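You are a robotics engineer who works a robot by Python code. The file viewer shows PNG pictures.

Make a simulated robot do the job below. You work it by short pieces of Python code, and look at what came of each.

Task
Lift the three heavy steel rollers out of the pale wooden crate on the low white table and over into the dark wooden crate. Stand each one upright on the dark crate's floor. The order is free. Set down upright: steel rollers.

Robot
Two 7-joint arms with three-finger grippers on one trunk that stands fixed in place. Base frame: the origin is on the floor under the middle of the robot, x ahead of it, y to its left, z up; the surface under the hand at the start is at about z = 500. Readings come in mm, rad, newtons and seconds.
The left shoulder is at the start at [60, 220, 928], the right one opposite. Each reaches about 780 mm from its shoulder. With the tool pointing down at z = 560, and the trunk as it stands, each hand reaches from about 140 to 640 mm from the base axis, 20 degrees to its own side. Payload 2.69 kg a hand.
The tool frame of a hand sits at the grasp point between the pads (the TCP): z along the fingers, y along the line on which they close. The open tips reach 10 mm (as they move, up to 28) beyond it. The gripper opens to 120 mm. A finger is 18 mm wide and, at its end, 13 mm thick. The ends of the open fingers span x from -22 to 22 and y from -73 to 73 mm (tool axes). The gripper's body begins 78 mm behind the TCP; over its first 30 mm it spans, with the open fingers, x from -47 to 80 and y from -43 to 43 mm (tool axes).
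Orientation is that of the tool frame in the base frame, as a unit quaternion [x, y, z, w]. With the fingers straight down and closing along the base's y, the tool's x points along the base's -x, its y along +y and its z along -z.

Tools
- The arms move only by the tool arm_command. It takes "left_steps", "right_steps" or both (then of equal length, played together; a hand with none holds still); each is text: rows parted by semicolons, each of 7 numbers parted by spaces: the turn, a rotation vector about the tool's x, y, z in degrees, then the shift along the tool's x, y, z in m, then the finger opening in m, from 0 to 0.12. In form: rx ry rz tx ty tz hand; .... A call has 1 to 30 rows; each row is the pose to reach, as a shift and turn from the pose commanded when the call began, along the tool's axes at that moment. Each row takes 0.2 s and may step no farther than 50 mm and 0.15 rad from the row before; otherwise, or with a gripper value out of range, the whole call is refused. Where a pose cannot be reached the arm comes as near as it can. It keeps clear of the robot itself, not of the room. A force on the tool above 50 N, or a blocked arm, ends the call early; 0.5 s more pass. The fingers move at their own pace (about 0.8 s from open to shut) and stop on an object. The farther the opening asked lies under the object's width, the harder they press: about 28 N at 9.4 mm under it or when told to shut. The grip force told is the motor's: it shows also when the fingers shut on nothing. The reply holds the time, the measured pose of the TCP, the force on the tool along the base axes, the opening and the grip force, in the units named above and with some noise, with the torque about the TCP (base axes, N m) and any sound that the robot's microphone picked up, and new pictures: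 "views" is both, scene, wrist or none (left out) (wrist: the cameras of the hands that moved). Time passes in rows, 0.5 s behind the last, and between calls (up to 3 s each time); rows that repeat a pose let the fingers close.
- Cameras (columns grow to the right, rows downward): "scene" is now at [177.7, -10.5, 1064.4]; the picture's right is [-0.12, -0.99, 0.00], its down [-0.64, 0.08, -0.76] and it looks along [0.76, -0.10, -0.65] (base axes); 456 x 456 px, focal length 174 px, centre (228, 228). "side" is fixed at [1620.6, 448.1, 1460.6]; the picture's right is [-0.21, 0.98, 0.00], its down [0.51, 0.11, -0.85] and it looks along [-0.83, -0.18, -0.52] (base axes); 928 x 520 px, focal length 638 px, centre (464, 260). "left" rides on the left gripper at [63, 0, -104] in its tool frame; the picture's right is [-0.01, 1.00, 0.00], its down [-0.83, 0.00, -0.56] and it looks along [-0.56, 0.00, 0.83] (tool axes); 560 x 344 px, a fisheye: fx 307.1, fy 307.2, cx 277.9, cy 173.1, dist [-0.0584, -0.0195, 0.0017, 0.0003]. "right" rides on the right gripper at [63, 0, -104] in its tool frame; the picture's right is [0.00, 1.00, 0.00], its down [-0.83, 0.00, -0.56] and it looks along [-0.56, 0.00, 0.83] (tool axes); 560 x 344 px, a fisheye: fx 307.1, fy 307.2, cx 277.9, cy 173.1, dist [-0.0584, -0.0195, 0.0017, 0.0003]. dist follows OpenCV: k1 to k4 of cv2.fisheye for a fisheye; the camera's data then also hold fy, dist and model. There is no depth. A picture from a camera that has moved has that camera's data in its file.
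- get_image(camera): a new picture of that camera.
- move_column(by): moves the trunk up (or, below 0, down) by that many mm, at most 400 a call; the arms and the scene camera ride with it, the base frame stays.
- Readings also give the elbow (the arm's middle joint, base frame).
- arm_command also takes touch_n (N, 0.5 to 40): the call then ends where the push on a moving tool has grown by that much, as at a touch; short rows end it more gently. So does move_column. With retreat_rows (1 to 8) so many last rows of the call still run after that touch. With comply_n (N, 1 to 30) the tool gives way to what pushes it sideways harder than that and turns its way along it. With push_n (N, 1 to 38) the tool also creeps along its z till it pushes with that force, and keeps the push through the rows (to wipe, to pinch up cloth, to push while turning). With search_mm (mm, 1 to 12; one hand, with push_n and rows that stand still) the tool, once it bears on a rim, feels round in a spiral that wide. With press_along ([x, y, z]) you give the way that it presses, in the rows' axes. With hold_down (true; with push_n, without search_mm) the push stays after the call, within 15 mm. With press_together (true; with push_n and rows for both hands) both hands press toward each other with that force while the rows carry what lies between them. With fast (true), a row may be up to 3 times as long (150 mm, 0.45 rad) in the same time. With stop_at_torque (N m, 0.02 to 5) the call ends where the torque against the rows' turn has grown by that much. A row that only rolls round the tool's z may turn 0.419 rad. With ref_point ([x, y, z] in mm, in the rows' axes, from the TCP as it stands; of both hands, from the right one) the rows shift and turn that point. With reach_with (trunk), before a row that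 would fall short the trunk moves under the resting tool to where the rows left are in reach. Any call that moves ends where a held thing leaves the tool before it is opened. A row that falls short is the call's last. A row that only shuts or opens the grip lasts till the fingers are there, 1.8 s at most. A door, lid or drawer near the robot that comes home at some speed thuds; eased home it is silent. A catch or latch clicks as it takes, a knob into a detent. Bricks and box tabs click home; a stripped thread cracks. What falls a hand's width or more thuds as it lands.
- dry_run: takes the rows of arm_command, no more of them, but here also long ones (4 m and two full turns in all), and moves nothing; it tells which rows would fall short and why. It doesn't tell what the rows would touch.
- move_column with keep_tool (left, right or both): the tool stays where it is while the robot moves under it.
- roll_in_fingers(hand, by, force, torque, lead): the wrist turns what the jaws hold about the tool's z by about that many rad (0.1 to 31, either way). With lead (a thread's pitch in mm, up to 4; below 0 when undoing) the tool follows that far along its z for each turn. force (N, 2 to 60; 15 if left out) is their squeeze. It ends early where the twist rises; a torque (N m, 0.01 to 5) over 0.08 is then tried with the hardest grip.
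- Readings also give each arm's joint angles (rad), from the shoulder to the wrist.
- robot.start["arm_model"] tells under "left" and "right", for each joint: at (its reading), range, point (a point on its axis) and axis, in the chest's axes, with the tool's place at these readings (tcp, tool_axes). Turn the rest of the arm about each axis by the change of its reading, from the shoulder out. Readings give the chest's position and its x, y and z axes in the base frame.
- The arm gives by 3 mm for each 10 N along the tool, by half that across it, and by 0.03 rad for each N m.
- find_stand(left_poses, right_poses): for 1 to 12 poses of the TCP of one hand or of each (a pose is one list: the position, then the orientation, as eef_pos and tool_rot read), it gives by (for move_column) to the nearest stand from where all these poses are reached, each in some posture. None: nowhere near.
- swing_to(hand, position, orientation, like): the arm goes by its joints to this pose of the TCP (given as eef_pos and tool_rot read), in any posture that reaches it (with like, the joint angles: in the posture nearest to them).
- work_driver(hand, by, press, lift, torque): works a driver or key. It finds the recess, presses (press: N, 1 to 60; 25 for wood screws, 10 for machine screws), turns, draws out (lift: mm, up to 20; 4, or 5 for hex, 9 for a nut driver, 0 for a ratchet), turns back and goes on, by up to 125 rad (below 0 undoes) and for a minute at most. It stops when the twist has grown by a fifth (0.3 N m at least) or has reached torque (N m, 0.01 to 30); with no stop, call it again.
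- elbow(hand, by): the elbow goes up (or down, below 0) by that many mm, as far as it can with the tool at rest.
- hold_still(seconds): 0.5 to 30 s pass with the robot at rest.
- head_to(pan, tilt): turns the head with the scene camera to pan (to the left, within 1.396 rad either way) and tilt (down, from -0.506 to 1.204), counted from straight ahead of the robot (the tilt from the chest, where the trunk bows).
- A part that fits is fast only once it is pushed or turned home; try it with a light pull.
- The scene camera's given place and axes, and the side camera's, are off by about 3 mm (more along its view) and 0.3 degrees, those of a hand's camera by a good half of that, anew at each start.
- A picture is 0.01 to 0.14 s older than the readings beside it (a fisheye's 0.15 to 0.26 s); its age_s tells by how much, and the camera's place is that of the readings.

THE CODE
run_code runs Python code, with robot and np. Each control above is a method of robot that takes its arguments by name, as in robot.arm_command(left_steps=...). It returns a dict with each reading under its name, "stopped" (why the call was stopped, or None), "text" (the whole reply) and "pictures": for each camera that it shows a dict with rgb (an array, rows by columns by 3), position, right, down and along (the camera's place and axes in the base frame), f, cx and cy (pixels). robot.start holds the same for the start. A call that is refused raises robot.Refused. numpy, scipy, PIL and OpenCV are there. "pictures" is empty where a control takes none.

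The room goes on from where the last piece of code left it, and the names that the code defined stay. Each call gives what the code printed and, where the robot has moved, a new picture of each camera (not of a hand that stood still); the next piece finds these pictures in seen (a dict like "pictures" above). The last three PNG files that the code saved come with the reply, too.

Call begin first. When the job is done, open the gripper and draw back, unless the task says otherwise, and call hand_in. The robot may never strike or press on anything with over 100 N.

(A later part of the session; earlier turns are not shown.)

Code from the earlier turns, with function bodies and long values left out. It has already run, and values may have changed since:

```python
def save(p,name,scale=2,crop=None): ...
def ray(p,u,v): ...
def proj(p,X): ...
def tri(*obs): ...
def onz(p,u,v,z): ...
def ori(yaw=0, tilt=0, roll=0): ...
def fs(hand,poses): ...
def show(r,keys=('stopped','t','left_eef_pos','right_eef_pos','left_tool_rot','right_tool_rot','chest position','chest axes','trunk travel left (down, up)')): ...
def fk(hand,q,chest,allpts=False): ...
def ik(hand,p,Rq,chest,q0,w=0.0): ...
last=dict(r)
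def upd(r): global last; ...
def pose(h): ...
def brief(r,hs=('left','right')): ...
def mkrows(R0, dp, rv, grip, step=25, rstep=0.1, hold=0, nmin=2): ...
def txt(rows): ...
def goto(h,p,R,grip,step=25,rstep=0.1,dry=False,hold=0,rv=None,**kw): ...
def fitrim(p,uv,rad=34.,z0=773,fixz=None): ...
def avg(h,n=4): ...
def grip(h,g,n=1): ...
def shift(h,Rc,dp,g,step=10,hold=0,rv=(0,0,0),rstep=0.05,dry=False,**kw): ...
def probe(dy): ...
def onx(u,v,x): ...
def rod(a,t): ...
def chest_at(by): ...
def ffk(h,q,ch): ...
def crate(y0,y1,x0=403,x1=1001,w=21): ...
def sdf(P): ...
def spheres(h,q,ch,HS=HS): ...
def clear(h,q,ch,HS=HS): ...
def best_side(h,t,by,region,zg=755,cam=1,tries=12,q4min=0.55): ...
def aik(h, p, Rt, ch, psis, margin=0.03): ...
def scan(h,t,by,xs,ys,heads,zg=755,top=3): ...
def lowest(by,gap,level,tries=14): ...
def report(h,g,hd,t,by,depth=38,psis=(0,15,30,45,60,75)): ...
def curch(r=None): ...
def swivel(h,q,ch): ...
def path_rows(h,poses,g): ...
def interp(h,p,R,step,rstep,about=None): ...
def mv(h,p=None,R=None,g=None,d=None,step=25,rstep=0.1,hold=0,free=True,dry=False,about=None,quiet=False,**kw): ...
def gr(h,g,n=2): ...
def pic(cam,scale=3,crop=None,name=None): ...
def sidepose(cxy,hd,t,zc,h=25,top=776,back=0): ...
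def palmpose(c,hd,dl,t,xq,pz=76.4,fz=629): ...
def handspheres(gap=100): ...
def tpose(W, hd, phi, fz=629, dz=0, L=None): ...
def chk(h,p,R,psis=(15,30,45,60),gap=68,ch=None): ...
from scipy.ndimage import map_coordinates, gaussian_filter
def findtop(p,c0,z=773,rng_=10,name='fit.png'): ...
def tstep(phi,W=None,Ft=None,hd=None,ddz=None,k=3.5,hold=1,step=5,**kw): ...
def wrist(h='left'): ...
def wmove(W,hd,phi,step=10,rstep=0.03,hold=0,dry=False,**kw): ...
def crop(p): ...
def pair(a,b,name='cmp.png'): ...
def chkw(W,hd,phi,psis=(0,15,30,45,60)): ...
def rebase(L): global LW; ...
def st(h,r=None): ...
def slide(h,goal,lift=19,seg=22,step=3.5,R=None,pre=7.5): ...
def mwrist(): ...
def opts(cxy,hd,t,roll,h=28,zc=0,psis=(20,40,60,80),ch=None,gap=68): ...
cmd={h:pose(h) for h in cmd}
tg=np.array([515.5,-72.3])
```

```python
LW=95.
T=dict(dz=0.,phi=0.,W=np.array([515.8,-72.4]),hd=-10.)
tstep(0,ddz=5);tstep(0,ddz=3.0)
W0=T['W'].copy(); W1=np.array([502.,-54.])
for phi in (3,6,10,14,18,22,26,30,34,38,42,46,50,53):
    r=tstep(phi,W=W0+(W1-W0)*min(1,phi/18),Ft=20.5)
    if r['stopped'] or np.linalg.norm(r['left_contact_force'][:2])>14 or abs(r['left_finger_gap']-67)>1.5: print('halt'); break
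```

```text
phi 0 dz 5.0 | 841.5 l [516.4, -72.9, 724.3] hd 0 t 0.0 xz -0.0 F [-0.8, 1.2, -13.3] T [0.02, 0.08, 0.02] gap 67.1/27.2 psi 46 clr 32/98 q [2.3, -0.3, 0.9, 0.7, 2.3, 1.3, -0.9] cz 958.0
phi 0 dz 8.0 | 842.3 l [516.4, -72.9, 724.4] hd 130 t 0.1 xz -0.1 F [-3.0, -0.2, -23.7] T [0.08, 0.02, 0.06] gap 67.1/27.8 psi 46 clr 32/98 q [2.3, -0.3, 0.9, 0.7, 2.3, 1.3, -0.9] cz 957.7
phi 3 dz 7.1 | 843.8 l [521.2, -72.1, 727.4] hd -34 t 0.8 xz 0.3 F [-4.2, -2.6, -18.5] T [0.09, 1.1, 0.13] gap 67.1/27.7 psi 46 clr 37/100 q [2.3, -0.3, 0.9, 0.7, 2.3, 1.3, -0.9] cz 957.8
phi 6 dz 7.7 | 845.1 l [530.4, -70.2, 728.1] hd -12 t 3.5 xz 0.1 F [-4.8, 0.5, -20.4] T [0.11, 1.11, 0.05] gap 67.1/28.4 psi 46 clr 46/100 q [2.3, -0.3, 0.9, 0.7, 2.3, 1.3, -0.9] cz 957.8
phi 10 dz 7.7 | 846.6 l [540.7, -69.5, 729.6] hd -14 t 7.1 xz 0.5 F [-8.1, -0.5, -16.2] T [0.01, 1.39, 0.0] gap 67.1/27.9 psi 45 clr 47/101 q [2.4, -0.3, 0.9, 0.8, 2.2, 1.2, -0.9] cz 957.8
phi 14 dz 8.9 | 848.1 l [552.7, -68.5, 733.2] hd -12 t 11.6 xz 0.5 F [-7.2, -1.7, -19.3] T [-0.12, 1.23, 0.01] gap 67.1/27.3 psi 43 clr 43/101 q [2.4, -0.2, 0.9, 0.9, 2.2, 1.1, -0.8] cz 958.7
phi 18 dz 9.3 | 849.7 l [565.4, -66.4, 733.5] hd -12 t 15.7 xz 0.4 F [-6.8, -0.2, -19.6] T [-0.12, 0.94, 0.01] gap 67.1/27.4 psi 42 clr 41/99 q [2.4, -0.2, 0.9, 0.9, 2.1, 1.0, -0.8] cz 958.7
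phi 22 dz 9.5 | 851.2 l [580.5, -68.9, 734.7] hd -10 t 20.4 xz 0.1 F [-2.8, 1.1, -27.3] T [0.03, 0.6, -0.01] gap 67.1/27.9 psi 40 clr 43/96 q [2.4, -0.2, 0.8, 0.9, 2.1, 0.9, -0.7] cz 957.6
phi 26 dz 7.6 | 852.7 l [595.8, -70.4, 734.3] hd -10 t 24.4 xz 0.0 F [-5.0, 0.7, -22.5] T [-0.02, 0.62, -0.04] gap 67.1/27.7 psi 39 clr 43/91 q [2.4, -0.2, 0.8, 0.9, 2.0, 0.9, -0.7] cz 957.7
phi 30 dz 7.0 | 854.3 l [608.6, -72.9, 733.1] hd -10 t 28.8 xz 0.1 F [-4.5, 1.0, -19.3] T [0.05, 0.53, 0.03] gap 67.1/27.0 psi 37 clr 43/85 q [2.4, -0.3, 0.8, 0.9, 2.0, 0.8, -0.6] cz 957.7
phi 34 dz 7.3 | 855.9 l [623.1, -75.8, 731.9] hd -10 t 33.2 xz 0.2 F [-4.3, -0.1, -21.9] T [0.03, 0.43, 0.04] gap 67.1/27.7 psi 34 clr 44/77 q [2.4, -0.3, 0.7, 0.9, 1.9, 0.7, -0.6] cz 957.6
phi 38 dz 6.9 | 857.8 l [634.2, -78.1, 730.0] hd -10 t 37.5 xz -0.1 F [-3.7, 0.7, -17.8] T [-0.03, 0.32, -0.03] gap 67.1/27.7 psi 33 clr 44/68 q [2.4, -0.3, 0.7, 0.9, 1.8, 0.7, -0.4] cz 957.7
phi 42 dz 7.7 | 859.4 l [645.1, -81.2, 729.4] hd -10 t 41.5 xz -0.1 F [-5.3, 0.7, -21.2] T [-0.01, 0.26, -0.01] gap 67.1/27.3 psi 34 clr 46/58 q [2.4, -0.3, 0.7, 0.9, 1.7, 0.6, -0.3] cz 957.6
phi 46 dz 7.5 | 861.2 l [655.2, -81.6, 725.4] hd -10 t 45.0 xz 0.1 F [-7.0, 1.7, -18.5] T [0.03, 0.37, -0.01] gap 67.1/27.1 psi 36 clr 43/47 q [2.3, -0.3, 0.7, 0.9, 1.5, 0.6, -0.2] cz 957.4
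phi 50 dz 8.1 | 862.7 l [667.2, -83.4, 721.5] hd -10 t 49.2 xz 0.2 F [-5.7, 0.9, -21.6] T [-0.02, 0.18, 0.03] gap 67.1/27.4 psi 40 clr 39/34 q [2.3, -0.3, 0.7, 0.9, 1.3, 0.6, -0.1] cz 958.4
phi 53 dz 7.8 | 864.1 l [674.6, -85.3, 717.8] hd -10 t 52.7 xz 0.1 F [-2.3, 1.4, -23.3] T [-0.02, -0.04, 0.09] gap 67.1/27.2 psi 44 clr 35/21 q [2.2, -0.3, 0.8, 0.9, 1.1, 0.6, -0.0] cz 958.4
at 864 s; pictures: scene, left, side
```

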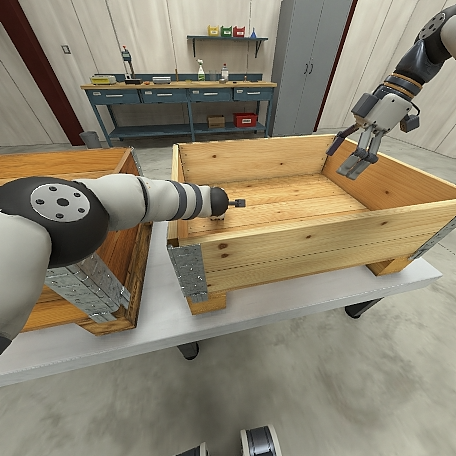

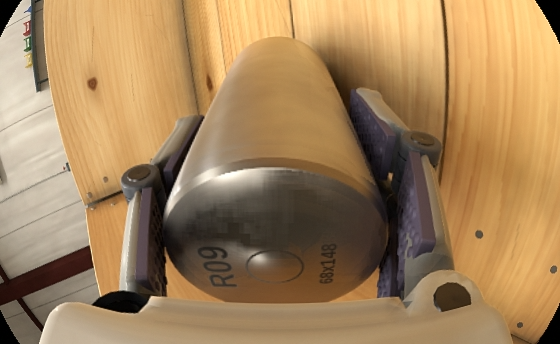

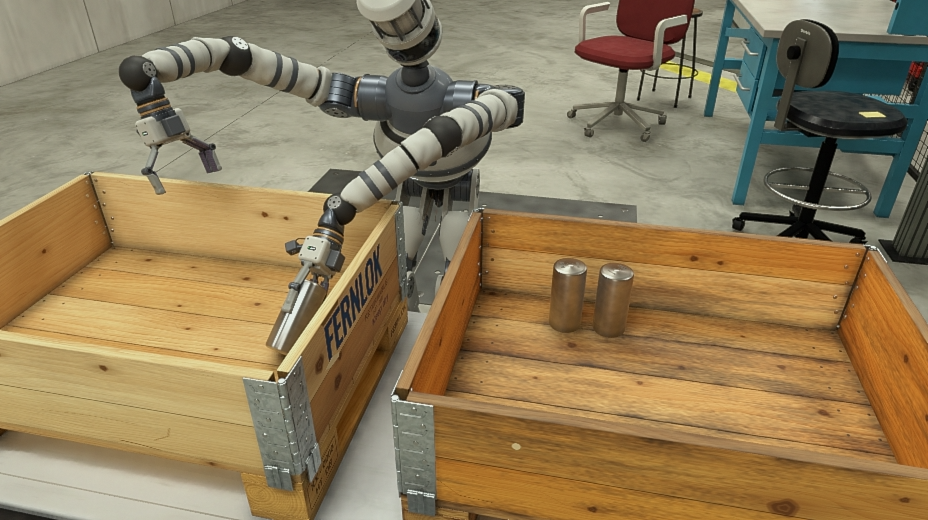

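```python
im0=robot.get_image(camera='left')['pictures']['left']
print(mwrist())
for W in ((502,-54),(510,-54),(515,-48),(510,-62),(520,-54)):
    chkw((W[0],W[1],832),-10,57.7,psis=(40,45,50))
```

```text
[501.75676132 -55.80931931 851.1701788 ]
(502, -54, 832) -10 57.7
     (40, 30, 9, [2.17, -0.3, 0.71, 0.84, 0.98, 0.59, 0.15])
     (45, 30, 6, [2.15, -0.27, 0.78, 0.84, 0.93, 0.62, 0.11])
     (50, 30, 4, [2.12, -0.25, 0.86, 0.84, 0.88, 0.65, 0.07])
(510, -54, 832) -10 57.7
     (40, 30, 8, [2.14, -0.31, 0.7, 0.76, 1.04, 0.56, 0.08])
     (45, 30, 6, [2.12, -0.29, 0.78, 0.76, 0.98, 0.59, 0.04])
     (50, 30, 3, [2.1, -0.27, 0.85, 0.76, 0.93, 0.62, 0.01])
(515, -48, 832) -10 57.7
     (40, 30, 5, [2.14, -0.3, 0.7, 0.74, 1.05, 0.55, 0.05])
     (45, 30, 2, [2.11, -0.28, 0.77, 0.74, 1.0, 0.58, 0.02])
     (50, 30, 0, [2.09, -0.26, 0.85, 0.74, 0.94, 0.6, -0.01])
(510, -62, 832) -10 57.7
     (40, 30, 11, [2.12, -0.34, 0.7, 0.7, 1.08, 0.56, 0.03])
     (45, 30, 9, [2.1, -0.32, 0.77, 0.7, 1.03, 0.59, 0.0])
     (50, 30, 6, [2.08, -0.3, 0.85, 0.7, 0.97, 0.61, -0.03])
(520, -54, 832) -10 57.7
     (40, 30, 6, [2.1, -0.34, 0.69, 0.63, 1.14, 0.53, -0.04])
     (45, 30, 4, [2.08, -0.32, 0.76, 0.63, 1.08, 0.55, -0.07])
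     (50, 30, 1, [2.06, -0.3, 0.84, 0.63, 1.02, 0.58, -0.1])
at 864 s; pictures: none, as the robot has not moved
```

```python
for phi,Ft,W in ((55,21,(502,-58)),(57,24,(502,-62)),(58.2,24,(502,-63))):
    r=tstep(phi,W=W,Ft=Ft)
    if r['stopped'] or np.linalg.norm(r['left_contact_force'][:2])>14: print('halt'); break
else:
    for i in range(9):
        r=tstep(58.2,ddz=1.8,hold=2)
        if r['stopped'] or r['left_contact_force'][2]<-39.5: break
im1=robot.get_image(camera='left')['pictures']['left']; pair(im0,im1); print(wrist())
```

```text
phi 55 dz 7.1 | 865.2 l [676.6, -89.1, 716.1] hd -10 t 54.5 xz -0.1 F [-5.1, 3.2, -21.2] T [0.11, 0.17, 0.07] gap 67.1/27.5 psi 44 clr 31/17 q [2.2, -0.3, 0.8, 0.8, 1.1, 0.6, 0.0] cz 958.4
phi 57 dz 7.9 | 866.4 l [682.9, -93.6, 714.2] hd -10 t 56.5 xz 0.1 F [-2.3, 1.4, -25.5] T [0.03, -0.01, 0.01] gap 67.1/28.2 psi 43 clr 29/11 q [2.1, -0.3, 0.8, 0.8, 1.0, 0.6, 0.1] cz 958.4
phi 58.2 dz 7.5 | 867.6 l [684.5, -95.8, 711.7] hd -10 t 57.6 xz -0.1 F [-4.4, 1.6, -22.8] T [-0.02, 0.01, 0.02] gap 67.1/27.5 psi 43 clr 28/7 q [2.1, -0.3, 0.7, 0.8, 1.0, 0.6, 0.1] cz 958.4
phi 58.2 dz 9.3 | 868.7 l [684.8, -95.9, 711.9] hd -10 t 57.6 xz -0.1 F [-4.9, 0.8, -26.0] T [0.03, 0.18, 0.04] gap 67.1/27.4 psi 43 clr 28/8 q [2.1, -0.3, 0.8, 0.8, 1.0, 0.6, 0.1] cz 958.4
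phi 58.2 dz 11.1 | 869.8 l [684.6, -96.1, 712.6] hd -10 t 57.4 xz 0.0 F [-2.9, 0.7, -28.5] T [0.04, 0.24, 0.02] gap 67.1/27.7 psi 43 clr 28/8 q [2.1, -0.3, 0.8, 0.8, 1.0, 0.6, 0.1] cz 958.4
phi 58.2 dz 12.9 | 870.9 l [684.9, -95.9, 712.8] hd -10 t 57.2 xz -0.0 F [-0.4, 0.0, -33.8] T [0.02, 0.32, -0.01] gap 67.1/27.4 psi 43 clr 29/10 q [2.1, -0.3, 0.8, 0.8, 1.0, 0.6, 0.1] cz 958.6
phi 58.2 dz 14.7 | 872.0 l [685.9, -96.8, 713.0] hd -10 t 57.0 xz 0.2 F [1.2, -0.6, -37.6] T [-0.01, 0.43, -0.01] gap 67.1/27.9 psi 43 clr 30/11 q [2.1, -0.3, 0.8, 0.8, 1.0, 0.6, 0.1] cz 958.6
phi 58.2 dz 16.5 | 873.1 l [685.6, -96.0, 714.5] hd -10 t 56.7 xz -0.0 F [0.8, 1.0, -36.9] T [0.07, 0.61, 0.06] gap 67.1/27.7 psi 44 clr 32/13 q [2.1, -0.3, 0.8, 0.8, 1.0, 0.6, 0.0] cz 958.6
phi 58.2 dz 18.3 | 874.2 l [685.1, -96.5, 714.9] hd -10 t 56.5 xz -0.1 F [-0.4, 0.9, -39.3] T [0.15, 0.66, 0.04] gap 67.1/27.8 psi 44 clr 32/14 q [2.1, -0.3, 0.8, 0.8, 1.0, 0.6, 0.0] cz 958.6
phi 58.2 dz 20.1 | 875.3 l [684.8, -96.1, 717.0] hd -10 t 56.1 xz 0.2 F [0.6, 0.0, -41.4] T [0.09, 0.81, 0.01] gap 67.1/27.6 psi 44 clr 33/15 q [2.2, -0.3, 0.8, 0.8, 1.1, 0.6, 0.0] cz 958.8
[502.         -63.         843.78133547]
at 875 s; pictures: scene, left, side, cmp.png
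```

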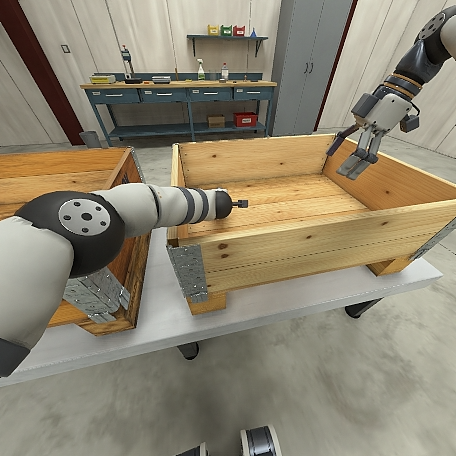

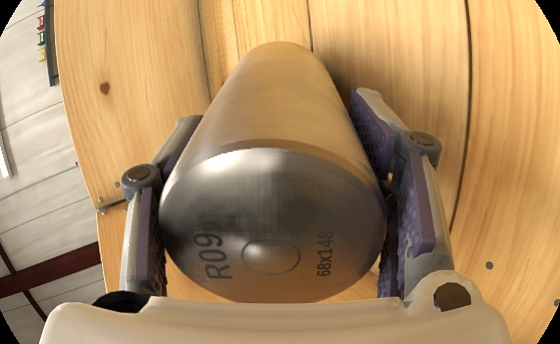

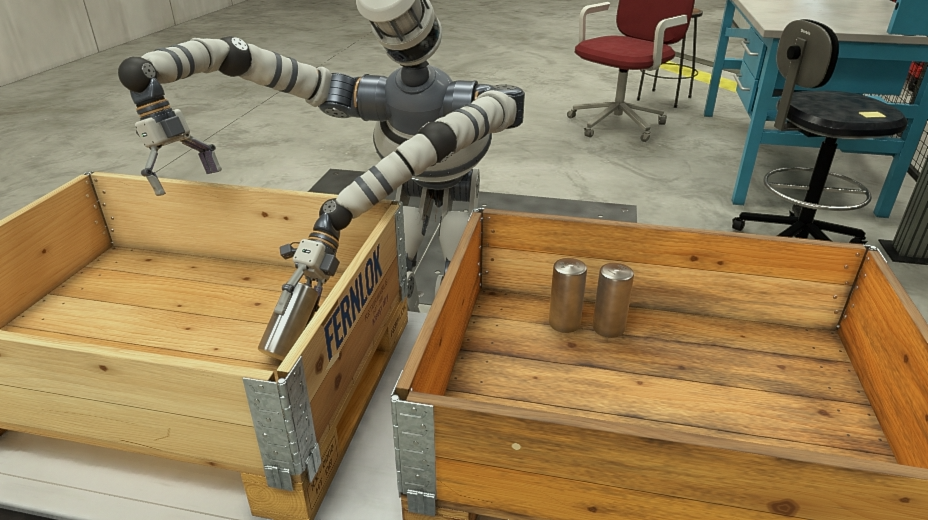

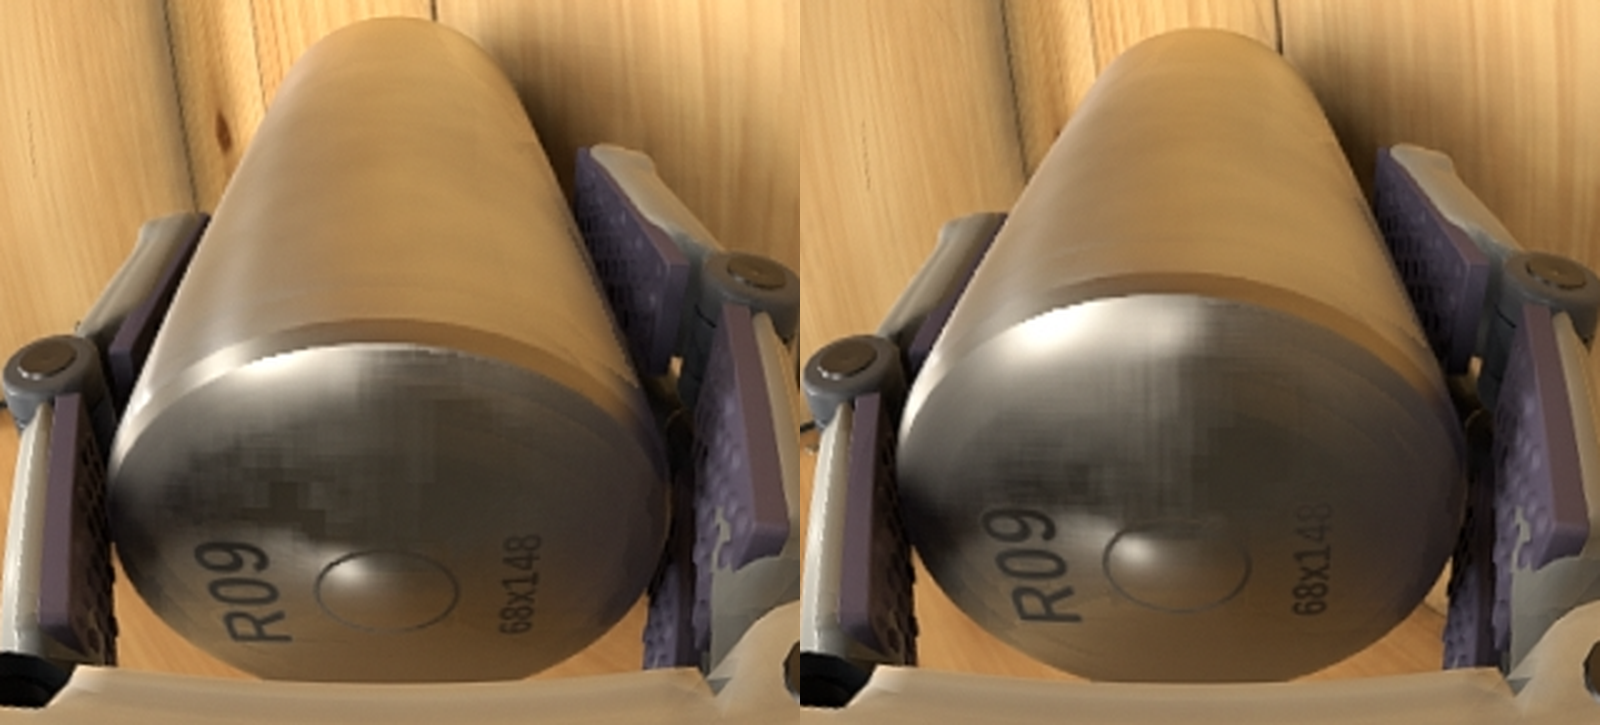

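```python
for W,phi in (((501,-60,846),65),((496,-51,852),73),((491,-43,858),81)):
    r=wmove(W,-10,phi,step=3,rstep=0.012,hold=1)
    if r['stopped'] or abs(r['left_finger_gap']-67)>1.5: print('halt'); break
im2=robot.get_image(camera='left')['pictures']['left']; pair(im1,im2)
```

```text
878.4 l [694.8, -95.2, 745.7] hd -10 t 64.1 xz 0.3 F [0.9, -0.2, -41.5] T [0.09, 0.86, -0.05] gap 67.1/28.2 psi 41 clr 41/16 q [2.2, -0.3, 0.7, 0.9, 0.8, 0.6, 0.3] cz 958.8
881.6 l [699.6, -90.1, 768.9] hd -10 t 70.4 xz 0.6 F [3.6, -0.6, -36.0] T [0.14, 0.98, 0.0] gap 67.8/27.8 psi 45 clr 38/15 q [2.2, -0.2, 0.8, 1.0, 0.6, 0.7, 0.4] cz 958.1 STOP stopped in row 14 (left hand): the force on the tool passed its limit at 52 N (the readings are from after the stop); the commanded pose is now the measured one
halt
at 882 s; hardest force stop 52 N; pictures: scene, left, side, cmp.png
```

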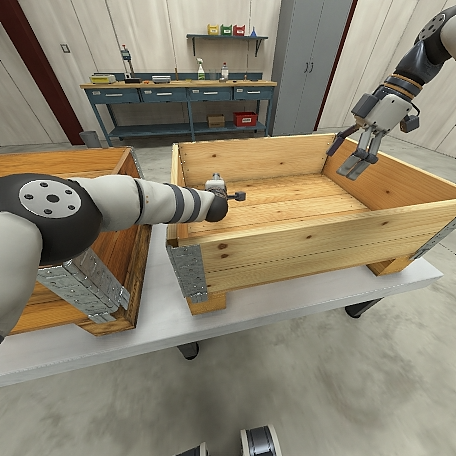

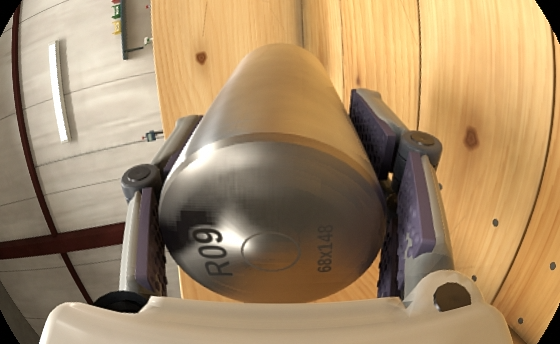

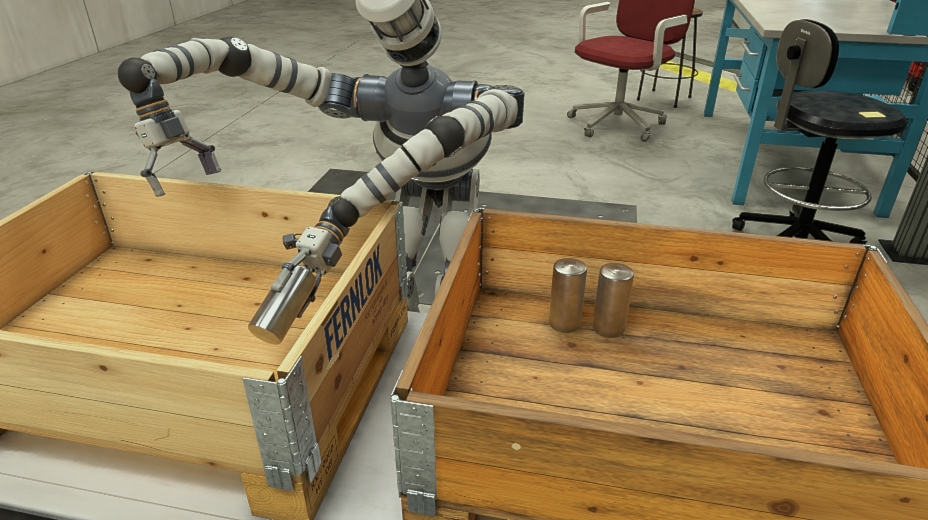

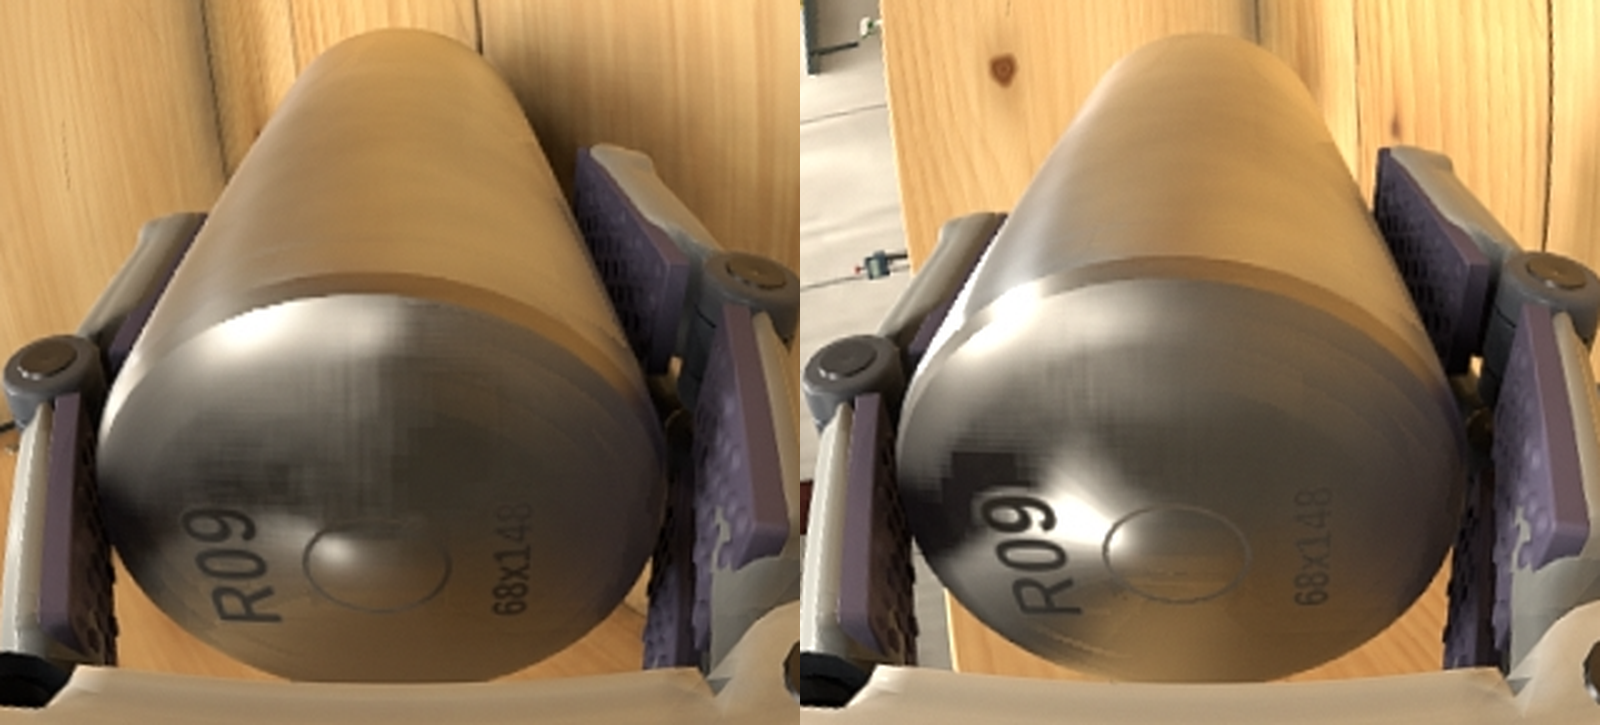

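```python
print(last['text'][:1500])
r=upd(robot.hold_still(seconds=1.0)); st('left'); print(mwrist(), wrist())
im3=robot.get_image(camera='left')['pictures']['left']; pair(im2,im3)
pic('side',3,(230,120,480,400))
```

```text
t: 881.6
left_eef_pos: [699.6, -90.1, 768.9]
left_tool_rot: [-0.526, 0.625, -0.445, 0.366]
left_contact_force: [3.6, -0.6, -36.0]
left_wrist_torque: [0.14, 0.98, 0.0]
left_finger_gap: 67.8
left_finger_force: 27.8
left_joint angles: [2.208, -0.237, 0.798, 0.955, 0.56, 0.721, 0.438]
left_elbow: [335.4, 134.4, 965.5]
right_eef_pos: [539.1, -376.9, 904.6]
right_tool_rot: [-0.565, 0.807, 0.102, 0.142]
right_contact_force: [0.8, -0.4, 0.2]
right_wrist_torque: [0.08, -0.05, 0.01]
right_finger_gap: 119.8
right_finger_force: 0.1
right_joint angles: [2.813, 0.695, 0.545, 0.864, -0.51, -1.517, -1.34]
right_elbow: [244.7, -395.4, 1088.9]
left joints allow a turn about the tool's z of: [0.698, -3.84]
trunk travel left (down, up): [-326.0, 112.0]
chest position: [42.9, -0.4, 958.1]
chest axes: [[0.8748, 0.0005, -0.4846], [0.0, 1.0, 0.0011], [0.4846, -0.001, 0.8748]]
head pan, tilt: [-0.201, 0.75]
stops so far: 3, the hardest at 53 N
stopped in row 14 (left hand): the force on the tool passed its limit at 52 N (the readings are from after the stop); the commanded pose is now the measured one
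882.6 l [697.3, -87.9, 768.1] hd -11 t 70.7 xz 0.3 F [0.0, 0.0, -39.6] T [0.12, 0.97, -0.03] gap 67.8/28.1 psi 45 clr 37/14 q [2.2, -0.2, 0.8, 1.0, 0.6, 0.7, 0.4] cz 958.1
[492.97428134 -49.67613371 841.05222232] [495.53498932 -52.35357267 842.82407348]
at 883 s; pictures: scene, side, cmp.png, side.png
```

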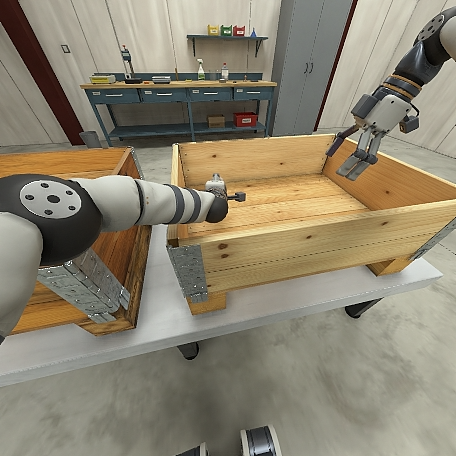

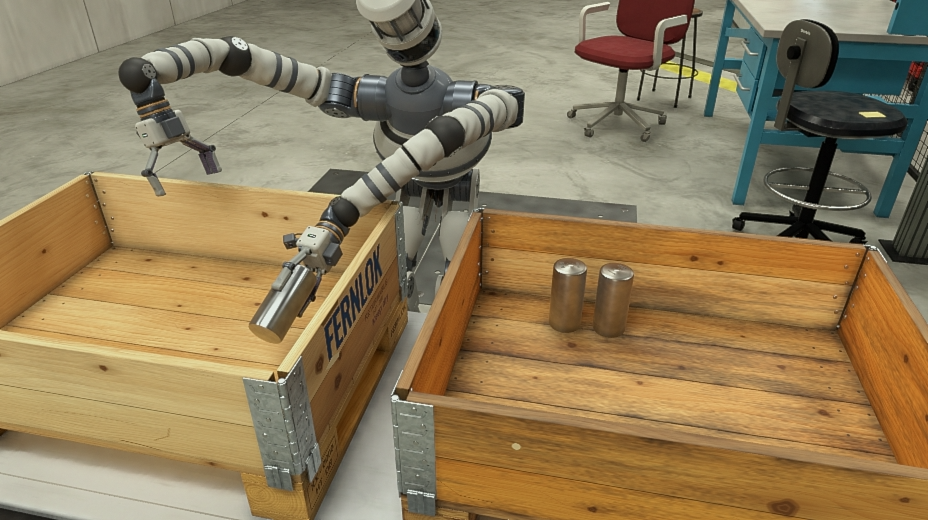

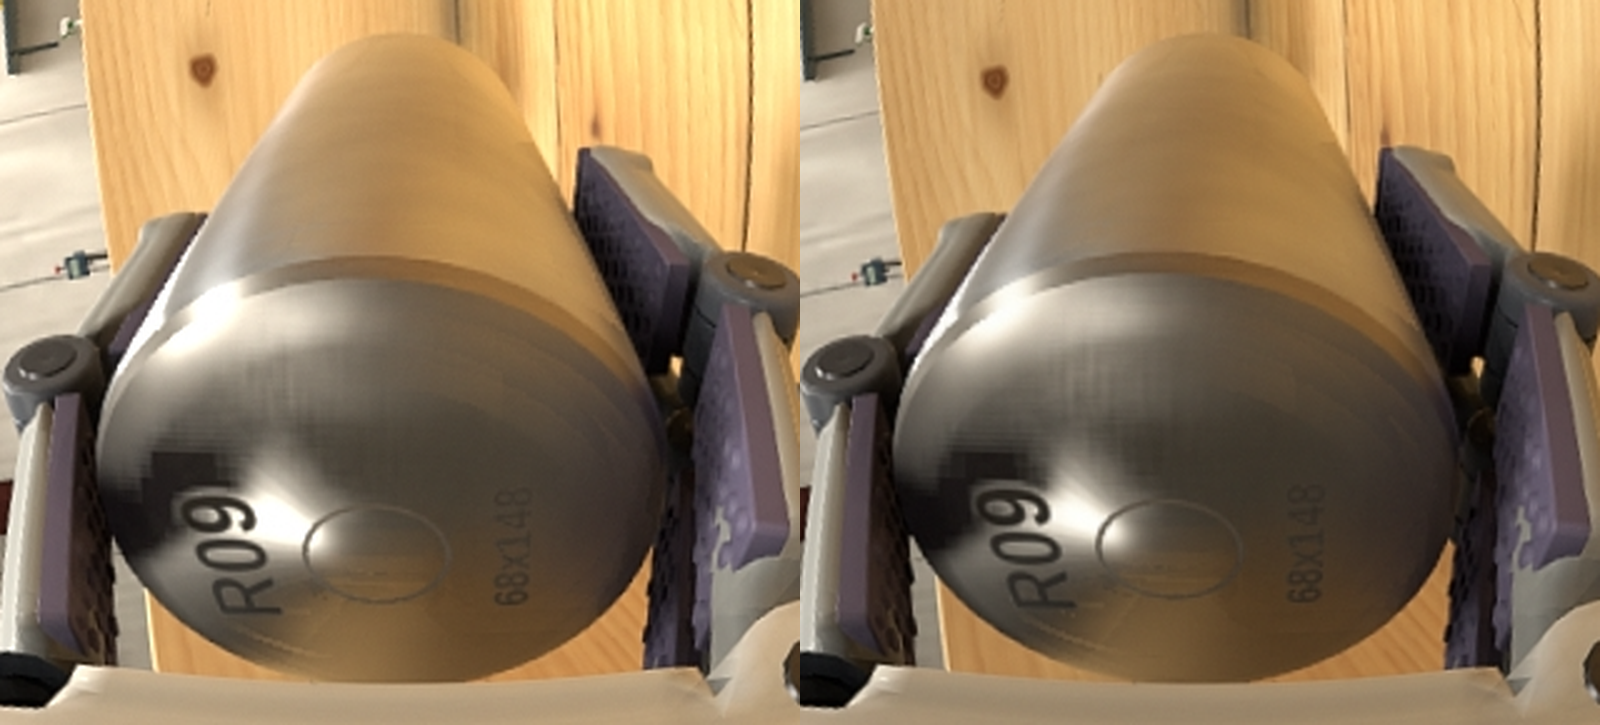

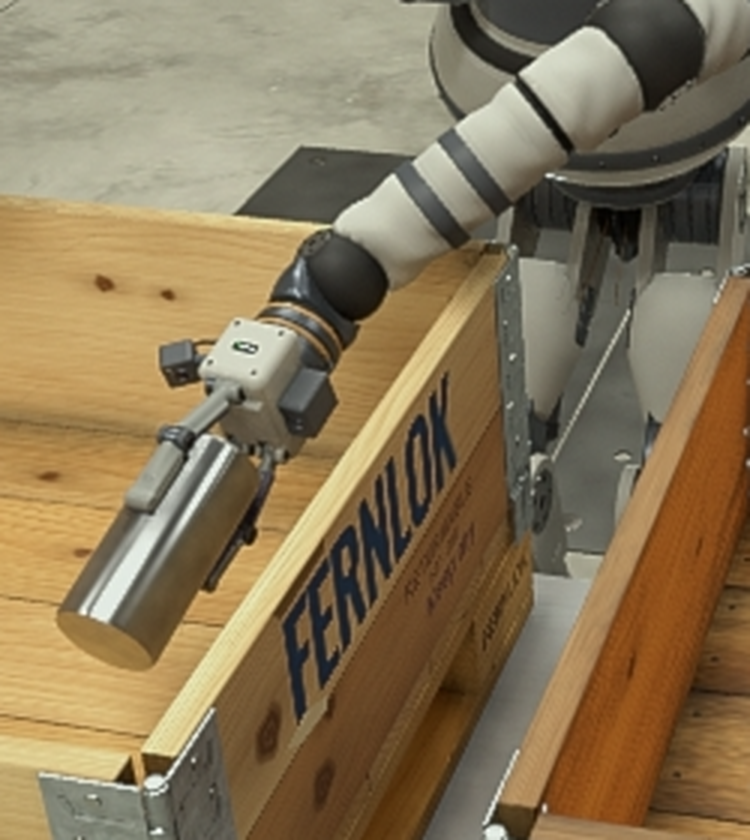

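```python
r=upd(robot.hold_still(seconds=1.5)); st('left')
im4=robot.get_image(camera='left')['pictures']['left']
def shift(a,b,box=(195,215,345,290)):
    import cv2
    A=cv2.cvtColor(a['rgb'],cv2.COLOR_RGB2GRAY).astype(np.float32);B=cv2.cvtColor(b['rgb'],cv2.COLOR_RGB2GRAY).astype(np.float32)
    f=lambda X:(X-gaussian_filter(X,3))[box[1]:box[3],box[0]:box[2]]
    s,q=cv2.phaseCorrelate(f(A),f(B)); return np.round(s,1),round(q,2)
s=shift(im3,im4); print('creep px',s)
if np.linalg.norm(s[0])<1.5:
    cmd['left']=pose('left'); print(wrist())
    for W,phi in (((492,-49,858),73),((488,-45,872),79)):
        r=wmove(W,-10,phi,step=1.5,rstep=0.007,hold=1)
        if r['stopped'] or abs(r['left_finger_gap']-67.5)>1.5: print('halt'); break
    im5=robot.get_image(camera='left')['pictures']['left']; pair(im4,im5); print(shift(im4,im5))
```

```text
884.1 l [697.3, -87.9, 768.1] hd -11 t 70.7 xz 0.3 F [0.2, 0.0, -40.9] T [0.13, 0.99, -0.01] gap 67.8/27.5 psi 45 clr 37/14 q [2.2, -0.2, 0.8, 1.0, 0.6, 0.7, 0.4] cz 958.1
creep px (array([0. , 0.5]), 0.99)
[492.97428134 -49.67613371 841.05222232]
888.3 l [698.9, -87.4, 792.7] hd -10 t 72.9 xz -0.2 F [-0.1, 0.4, -41.4] T [0.15, 0.99, 0.01] gap 67.8/27.3 psi 44 clr 39/27 q [2.3, -0.2, 0.8, 1.0, 0.5, 0.8, 0.5] cz 958.1
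894.4 l [700.8, -83.3, 830.3] hd -10 t 78.8 xz -0.0 F [0.4, 0.7, -41.6] T [0.1, 1.0, 0.0] gap 67.8/27.8 psi 43 clr 43/37 q [2.3, -0.2, 0.8, 1.1, 0.4, 0.8, 0.5] cz 958.1
(array([-0. ,  0.4]), 0.85)
at 894 s; pictures: scene, left, side, cmp.png
```

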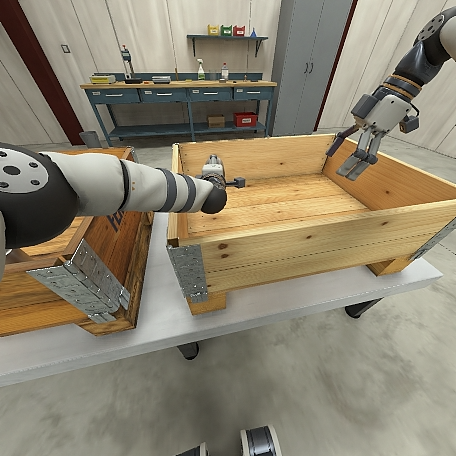

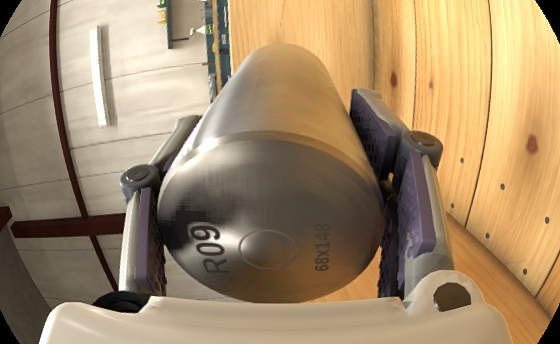

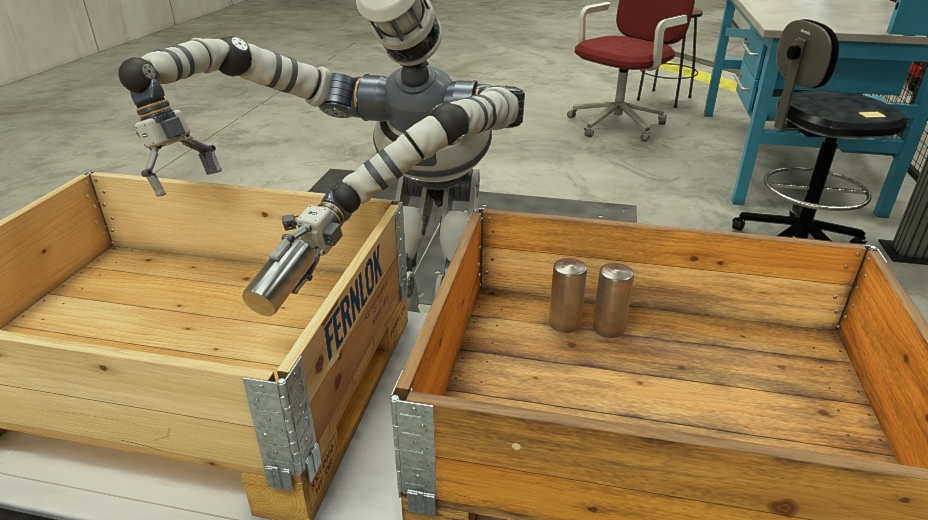

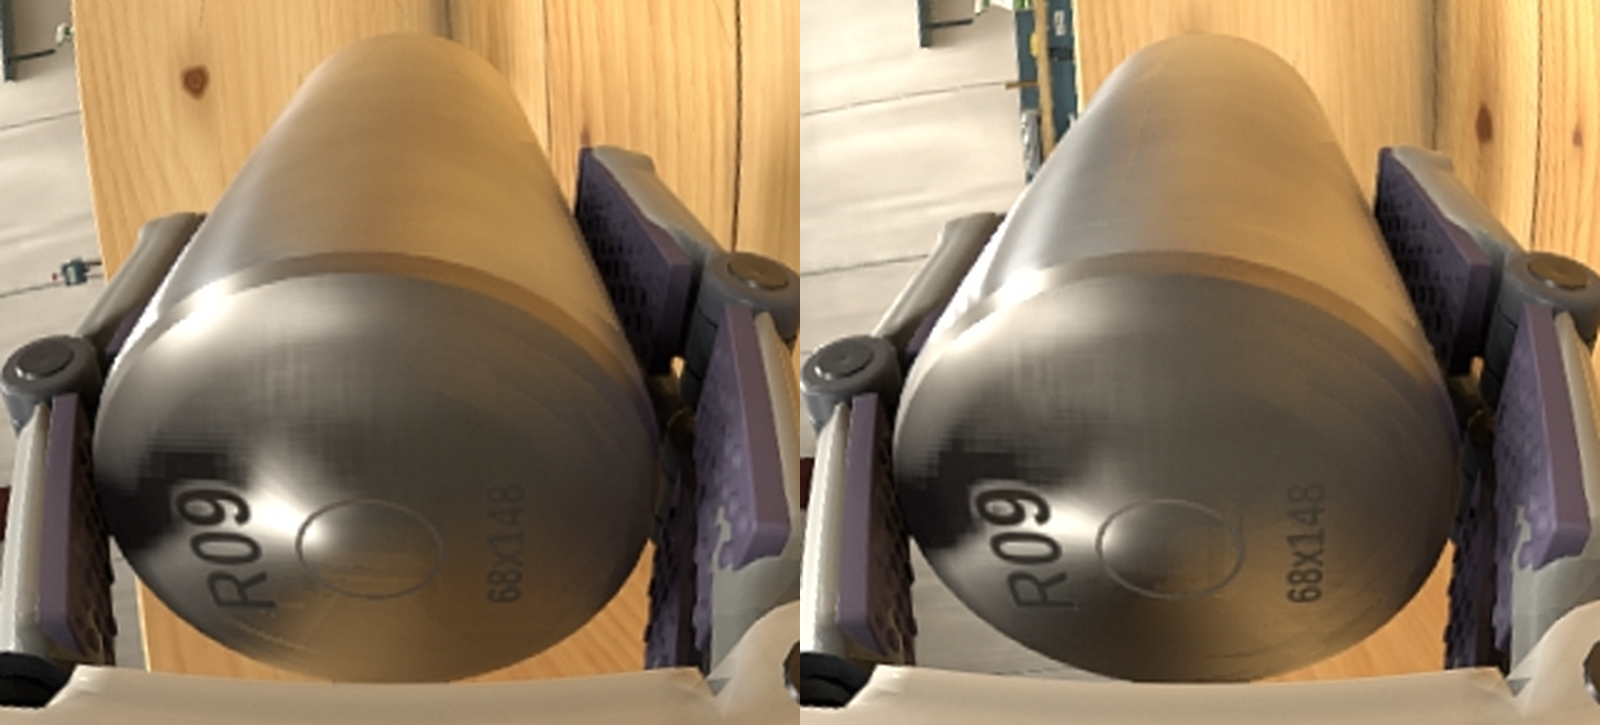

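```python
legs=(((480,-35,908),-10,81,2.5),((467,-5,950),-8,82,2.5),((463,45,950),-2.5,82,4),((463,95,950),3,82,4),((469,148,950),9.5,82,4),((475,200,950),16,82,4),((492,253,948),24,82,4),((510,305,945),32,82,4))
for W,hd,phi,stp in legs:
    r=wmove(W,hd,phi,step=stp,rstep=0.015,hold=1)
    if r['stopped'] or abs(r['left_finger_gap']-67.8)>0.8: print('halt'); break
im6=robot.get_image(camera='left')['pictures']['left']; pair(im5,im6); print(shift(im5,im6))
```

```text
898.8 l [694.1, -75.8, 873.2] hd -10 t 80.7 xz 0.1 F [-0.1, -0.3, -42.2] T [0.13, 1.02, -0.03] gap 67.8/27.5 psi 42 clr 57/58 q [2.4, -0.1, 0.8, 1.2, 0.4, 0.9, 0.6] cz 958.1
904.5 l [683.1, -38.1, 918.4] hd -8 t 82.0 xz 0.1 F [-1.0, 0.0, -40.7] T [0.08, 1.03, 0.0] gap 67.8/27.9 psi 41 clr 56/86 q [2.6, -0.0, 0.9, 1.4, 0.5, 0.9, 0.6] cz 958.1
908.9 l [680.6, 33.5, 918.6] hd -3 t 81.8 xz 0.1 F [0.0, -0.1, -40.8] T [-0.01, 1.03, -0.01] gap 67.8/28.3 psi 42 clr 34/82 q [2.6, 0.1, 0.8, 1.5, 0.4, 1.0, 0.6] cz 958.9
913.4 l [680.3, 106.4, 917.9] hd 3 t 81.6 xz 0.1 F [0.8, -0.4, -41.6] T [-0.09, 1.04, -0.01] gap 67.8/27.9 psi 42 clr 50/91 q [2.6, 0.2, 0.8, 1.6, 0.4, 1.0, 0.6] cz 958.9
918.1 l [683.7, 182.8, 918.9] hd 10 t 81.8 xz 0.2 F [-1.1, -0.5, -41.7] T [-0.23, 1.02, 0.01] gap 67.8/28.1 psi 43 clr 37/99 q [2.7, 0.4, 0.7, 1.7, 0.4, 1.1, 0.6] cz 958.9
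922.9 l [684.5, 258.4, 916.3] hd 16 t 81.9 xz 0.1 F [0.2, -0.7, -40.2] T [-0.36, 0.96, 0.02] gap 67.8/28.2 psi 44 clr 33/82 q [2.7, 0.5, 0.6, 1.7, 0.4, 1.1, 0.6] cz 958.8
927.8 l [691.4, 341.0, 916.3] hd 24 t 81.7 xz 0.5 F [-0.2, -0.3, -40.2] T [-0.51, 0.96, 0.02] gap 67.8/27.6 psi 44 clr 68/81 q [2.7, 0.6, 0.6, 1.6, 0.4, 1.0, 0.6] cz 958.8
932.7 l [694.8, 419.5, 912.0] hd 32 t 82.0 xz 0.2 F [0.8, -0.5, -40.8] T [-0.63, 0.86, 0.0] gap 67.8/27.5 psi 44 clr 98/96 q [2.7, 0.6, 0.5, 1.5, 0.4, 1.0, 0.6] cz 958.5
(array([0.6, 0.6]), 0.58)
at 933 s; pictures: scene, left, side, cmp.png
```

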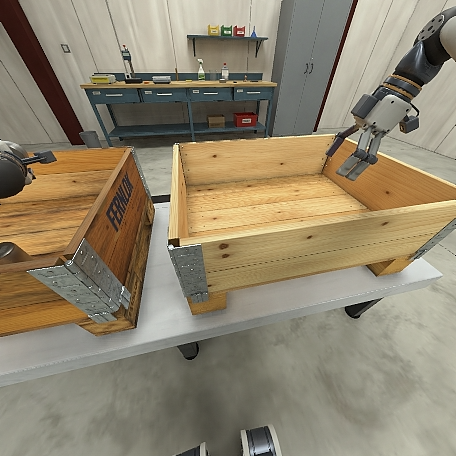

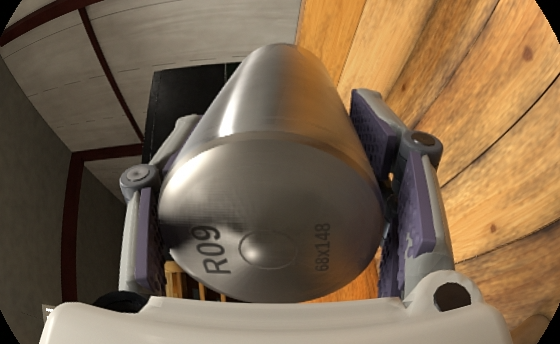

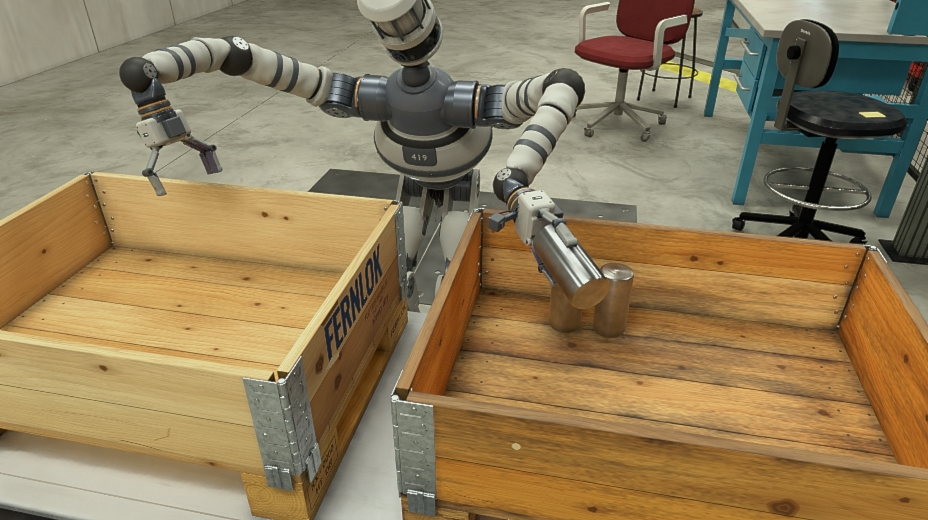

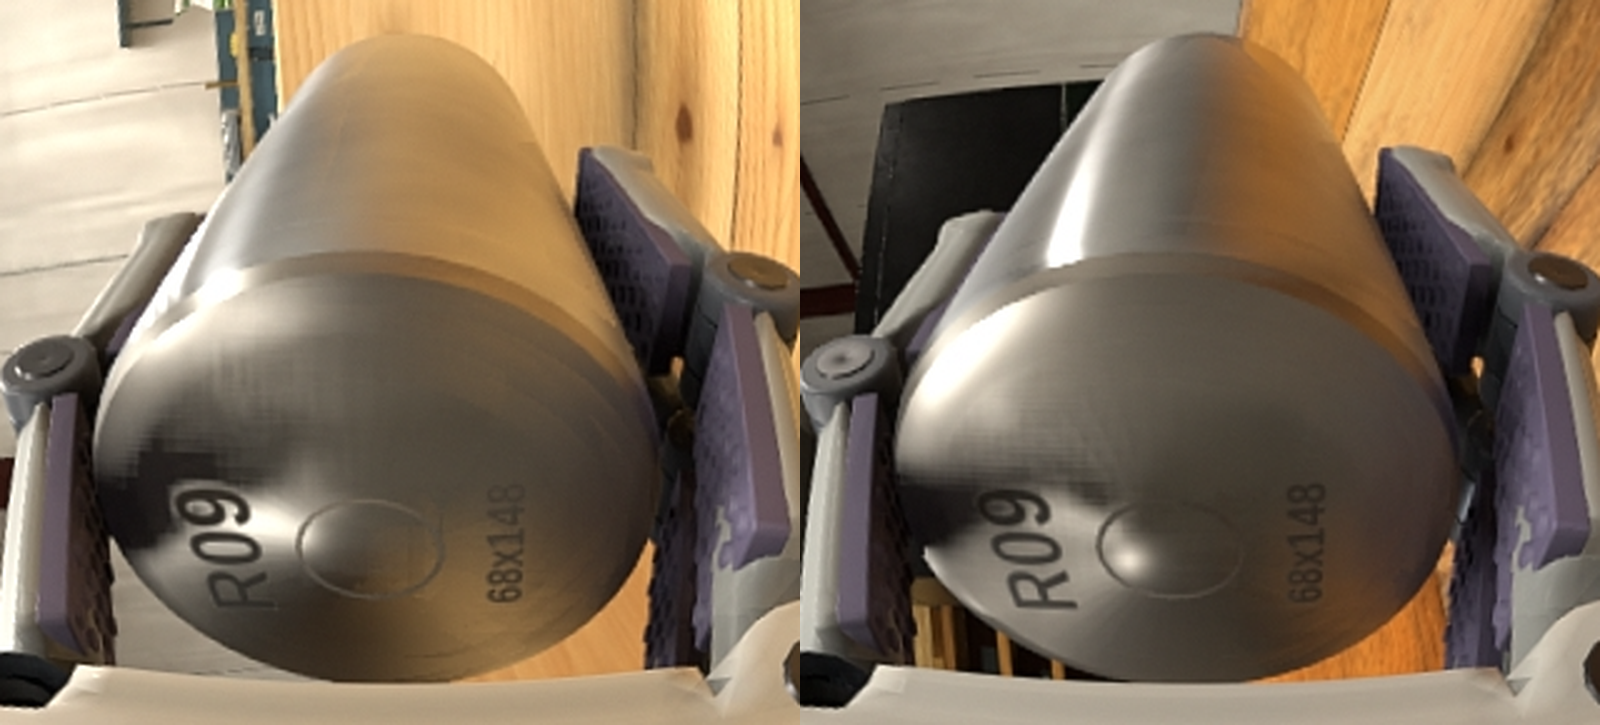

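```python
def rollclr(q,ch=None):
    pts,rad,*_=spheres('left',q,ch or curch(),handspheres(68)); o=[]
    for cx,cy in ((509,430),(510,524)):
        dr=np.hypot(pts[:,0]-cx,pts[:,1]-cy)-34; dz=pts[:,2]-778
        o.append(round((np.where((dr>0)&(dz>0),np.hypot(dr,dz),np.maximum(dr,dz))-rad).min()))
    return o
for W,hd,phi in (((535,318,880),33,80),((549,322,838),33,77),((551,322,810),33,62),((551,322,875),33,45),((556,326,930),33,25),((566,330,960),33,0)):
    R=ori(hd,phi,-90); p_=np.array(W,float)+220.3*R.as_matrix()[:,2]; HSg=handspheres(68); n=len(HSg)
    for psi,q in aik('left',p_,R.as_matrix(),curch(),np.radians((35,45))):
        if q[5]>0:
            c_=clear('left',q,curch(),HSg); print(W,phi,round(np.degrees(psi)),'crate',round(c_[:n].min()),round(c_[n:].min()),'rollers',rollclr(q))
for W,hd,phi,stp in (((535,318,880),33,80,2.8),((549,322,838),33,77,2.2)):
    r=wmove(W,hd,phi,step=stp,rstep=0.01,hold=1)
    if r['stopped'] or abs(r['left_finger_gap']-67.8)>0.8: print('halt'); break
print(mwrist(),rollclr(np.array(last['left_joint angles'])))
```

```text
(535, 318, 880) 80 35 crate 63 61 rollers [72, 128]
(535, 318, 880) 80 45 crate 63 60 rollers [72, 128]
(549, 322, 838) 77 35 crate 53 39 rollers [58, 114]
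(549, 322, 838) 77 45 crate 53 33 rollers [58, 114]
(551, 322, 810) 62 35 crate 22 21 rollers [46, 111]
(551, 322, 810) 62 45 crate 22 13 rollers [46, 111]
(551, 322, 875) 45 35 crate 38 62 rollers [47, 111]
(551, 322, 875) 45 45 crate 38 60 rollers [47, 111]
(556, 326, 930) 25 35 crate 37 99 rollers [46, 115]
(556, 326, 930) 25 45 crate 37 99 rollers [46, 115]
(566, 330, 960) 0 35 crate 24 124 rollers [57, 130]
(566, 330, 960) 0 45 crate 24 124 rollers [57, 130]
Traceback (most recent call last):
  File "code100", line 13, in <module>
    r=wmove(W,hd,phi,step=stp,rstep=0.01,hold=1)
  File "code53", line 6, in wmove
    return mv('left',p,R,step=step,rstep=rstep,hold=hold,free=False,about=(0,0,-220.3),dry=dry,**kw)
  File "code26", line 35, in mv
    assert len(poses)<=30,len(poses)
           ^^^^^^^^^^^^^^
AssertionError: 31
at 933 s; pictures: none, as the robot has not moved
```

```python
for W,hd,phi,stp in (((523,312,912),32.5,81,2.5),((535,318,880),33,80,2.5),((549,322,838),33,77,2.2)):
    r=wmove(W,hd,phi,step=stp,rstep=0.01,hold=1)
    if r['stopped'] or abs(r['left_finger_gap']-67.8)>0.8: print('halt'); break
print(mwrist(),rollclr(np.array(last['left_joint angles'])))
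```

```text
936.6 l [706.7, 426.2, 877.4] hd 32 t 80.8 xz 0.1 F [-0.5, -0.7, -41.0] T [-0.62, 0.87, -0.01] gap 67.8/28.0 psi 42 clr 76/74 q [2.6, 0.6, 0.5, 1.3, 0.4, 0.9, 0.6] cz 958.5
940.7 l [715.9, 435.1, 840.1] hd 33 t 79.7 xz 0.4 F [-0.2, -0.1, -42.4] T [-0.64, 0.87, -0.03] gap 67.8/28.0 psi 41 clr 61/59 q [2.4, 0.6, 0.5, 1.2, 0.4, 0.9, 0.6] cz 958.5
946.5 l [728.0, 437.2, 786.4] hd 33 t 76.8 xz 0.4 F [-0.7, 0.3, -40.9] T [-0.62, 0.85, -0.01] gap 67.8/27.5 psi 38 clr 52/37 q [2.3, 0.5, 0.6, 1.1, 0.4, 0.8, 0.7] cz 958.5
[547.38153604 321.55303023 836.74718325] [57, 114]
at 947 s; pictures: scene, left, side
```

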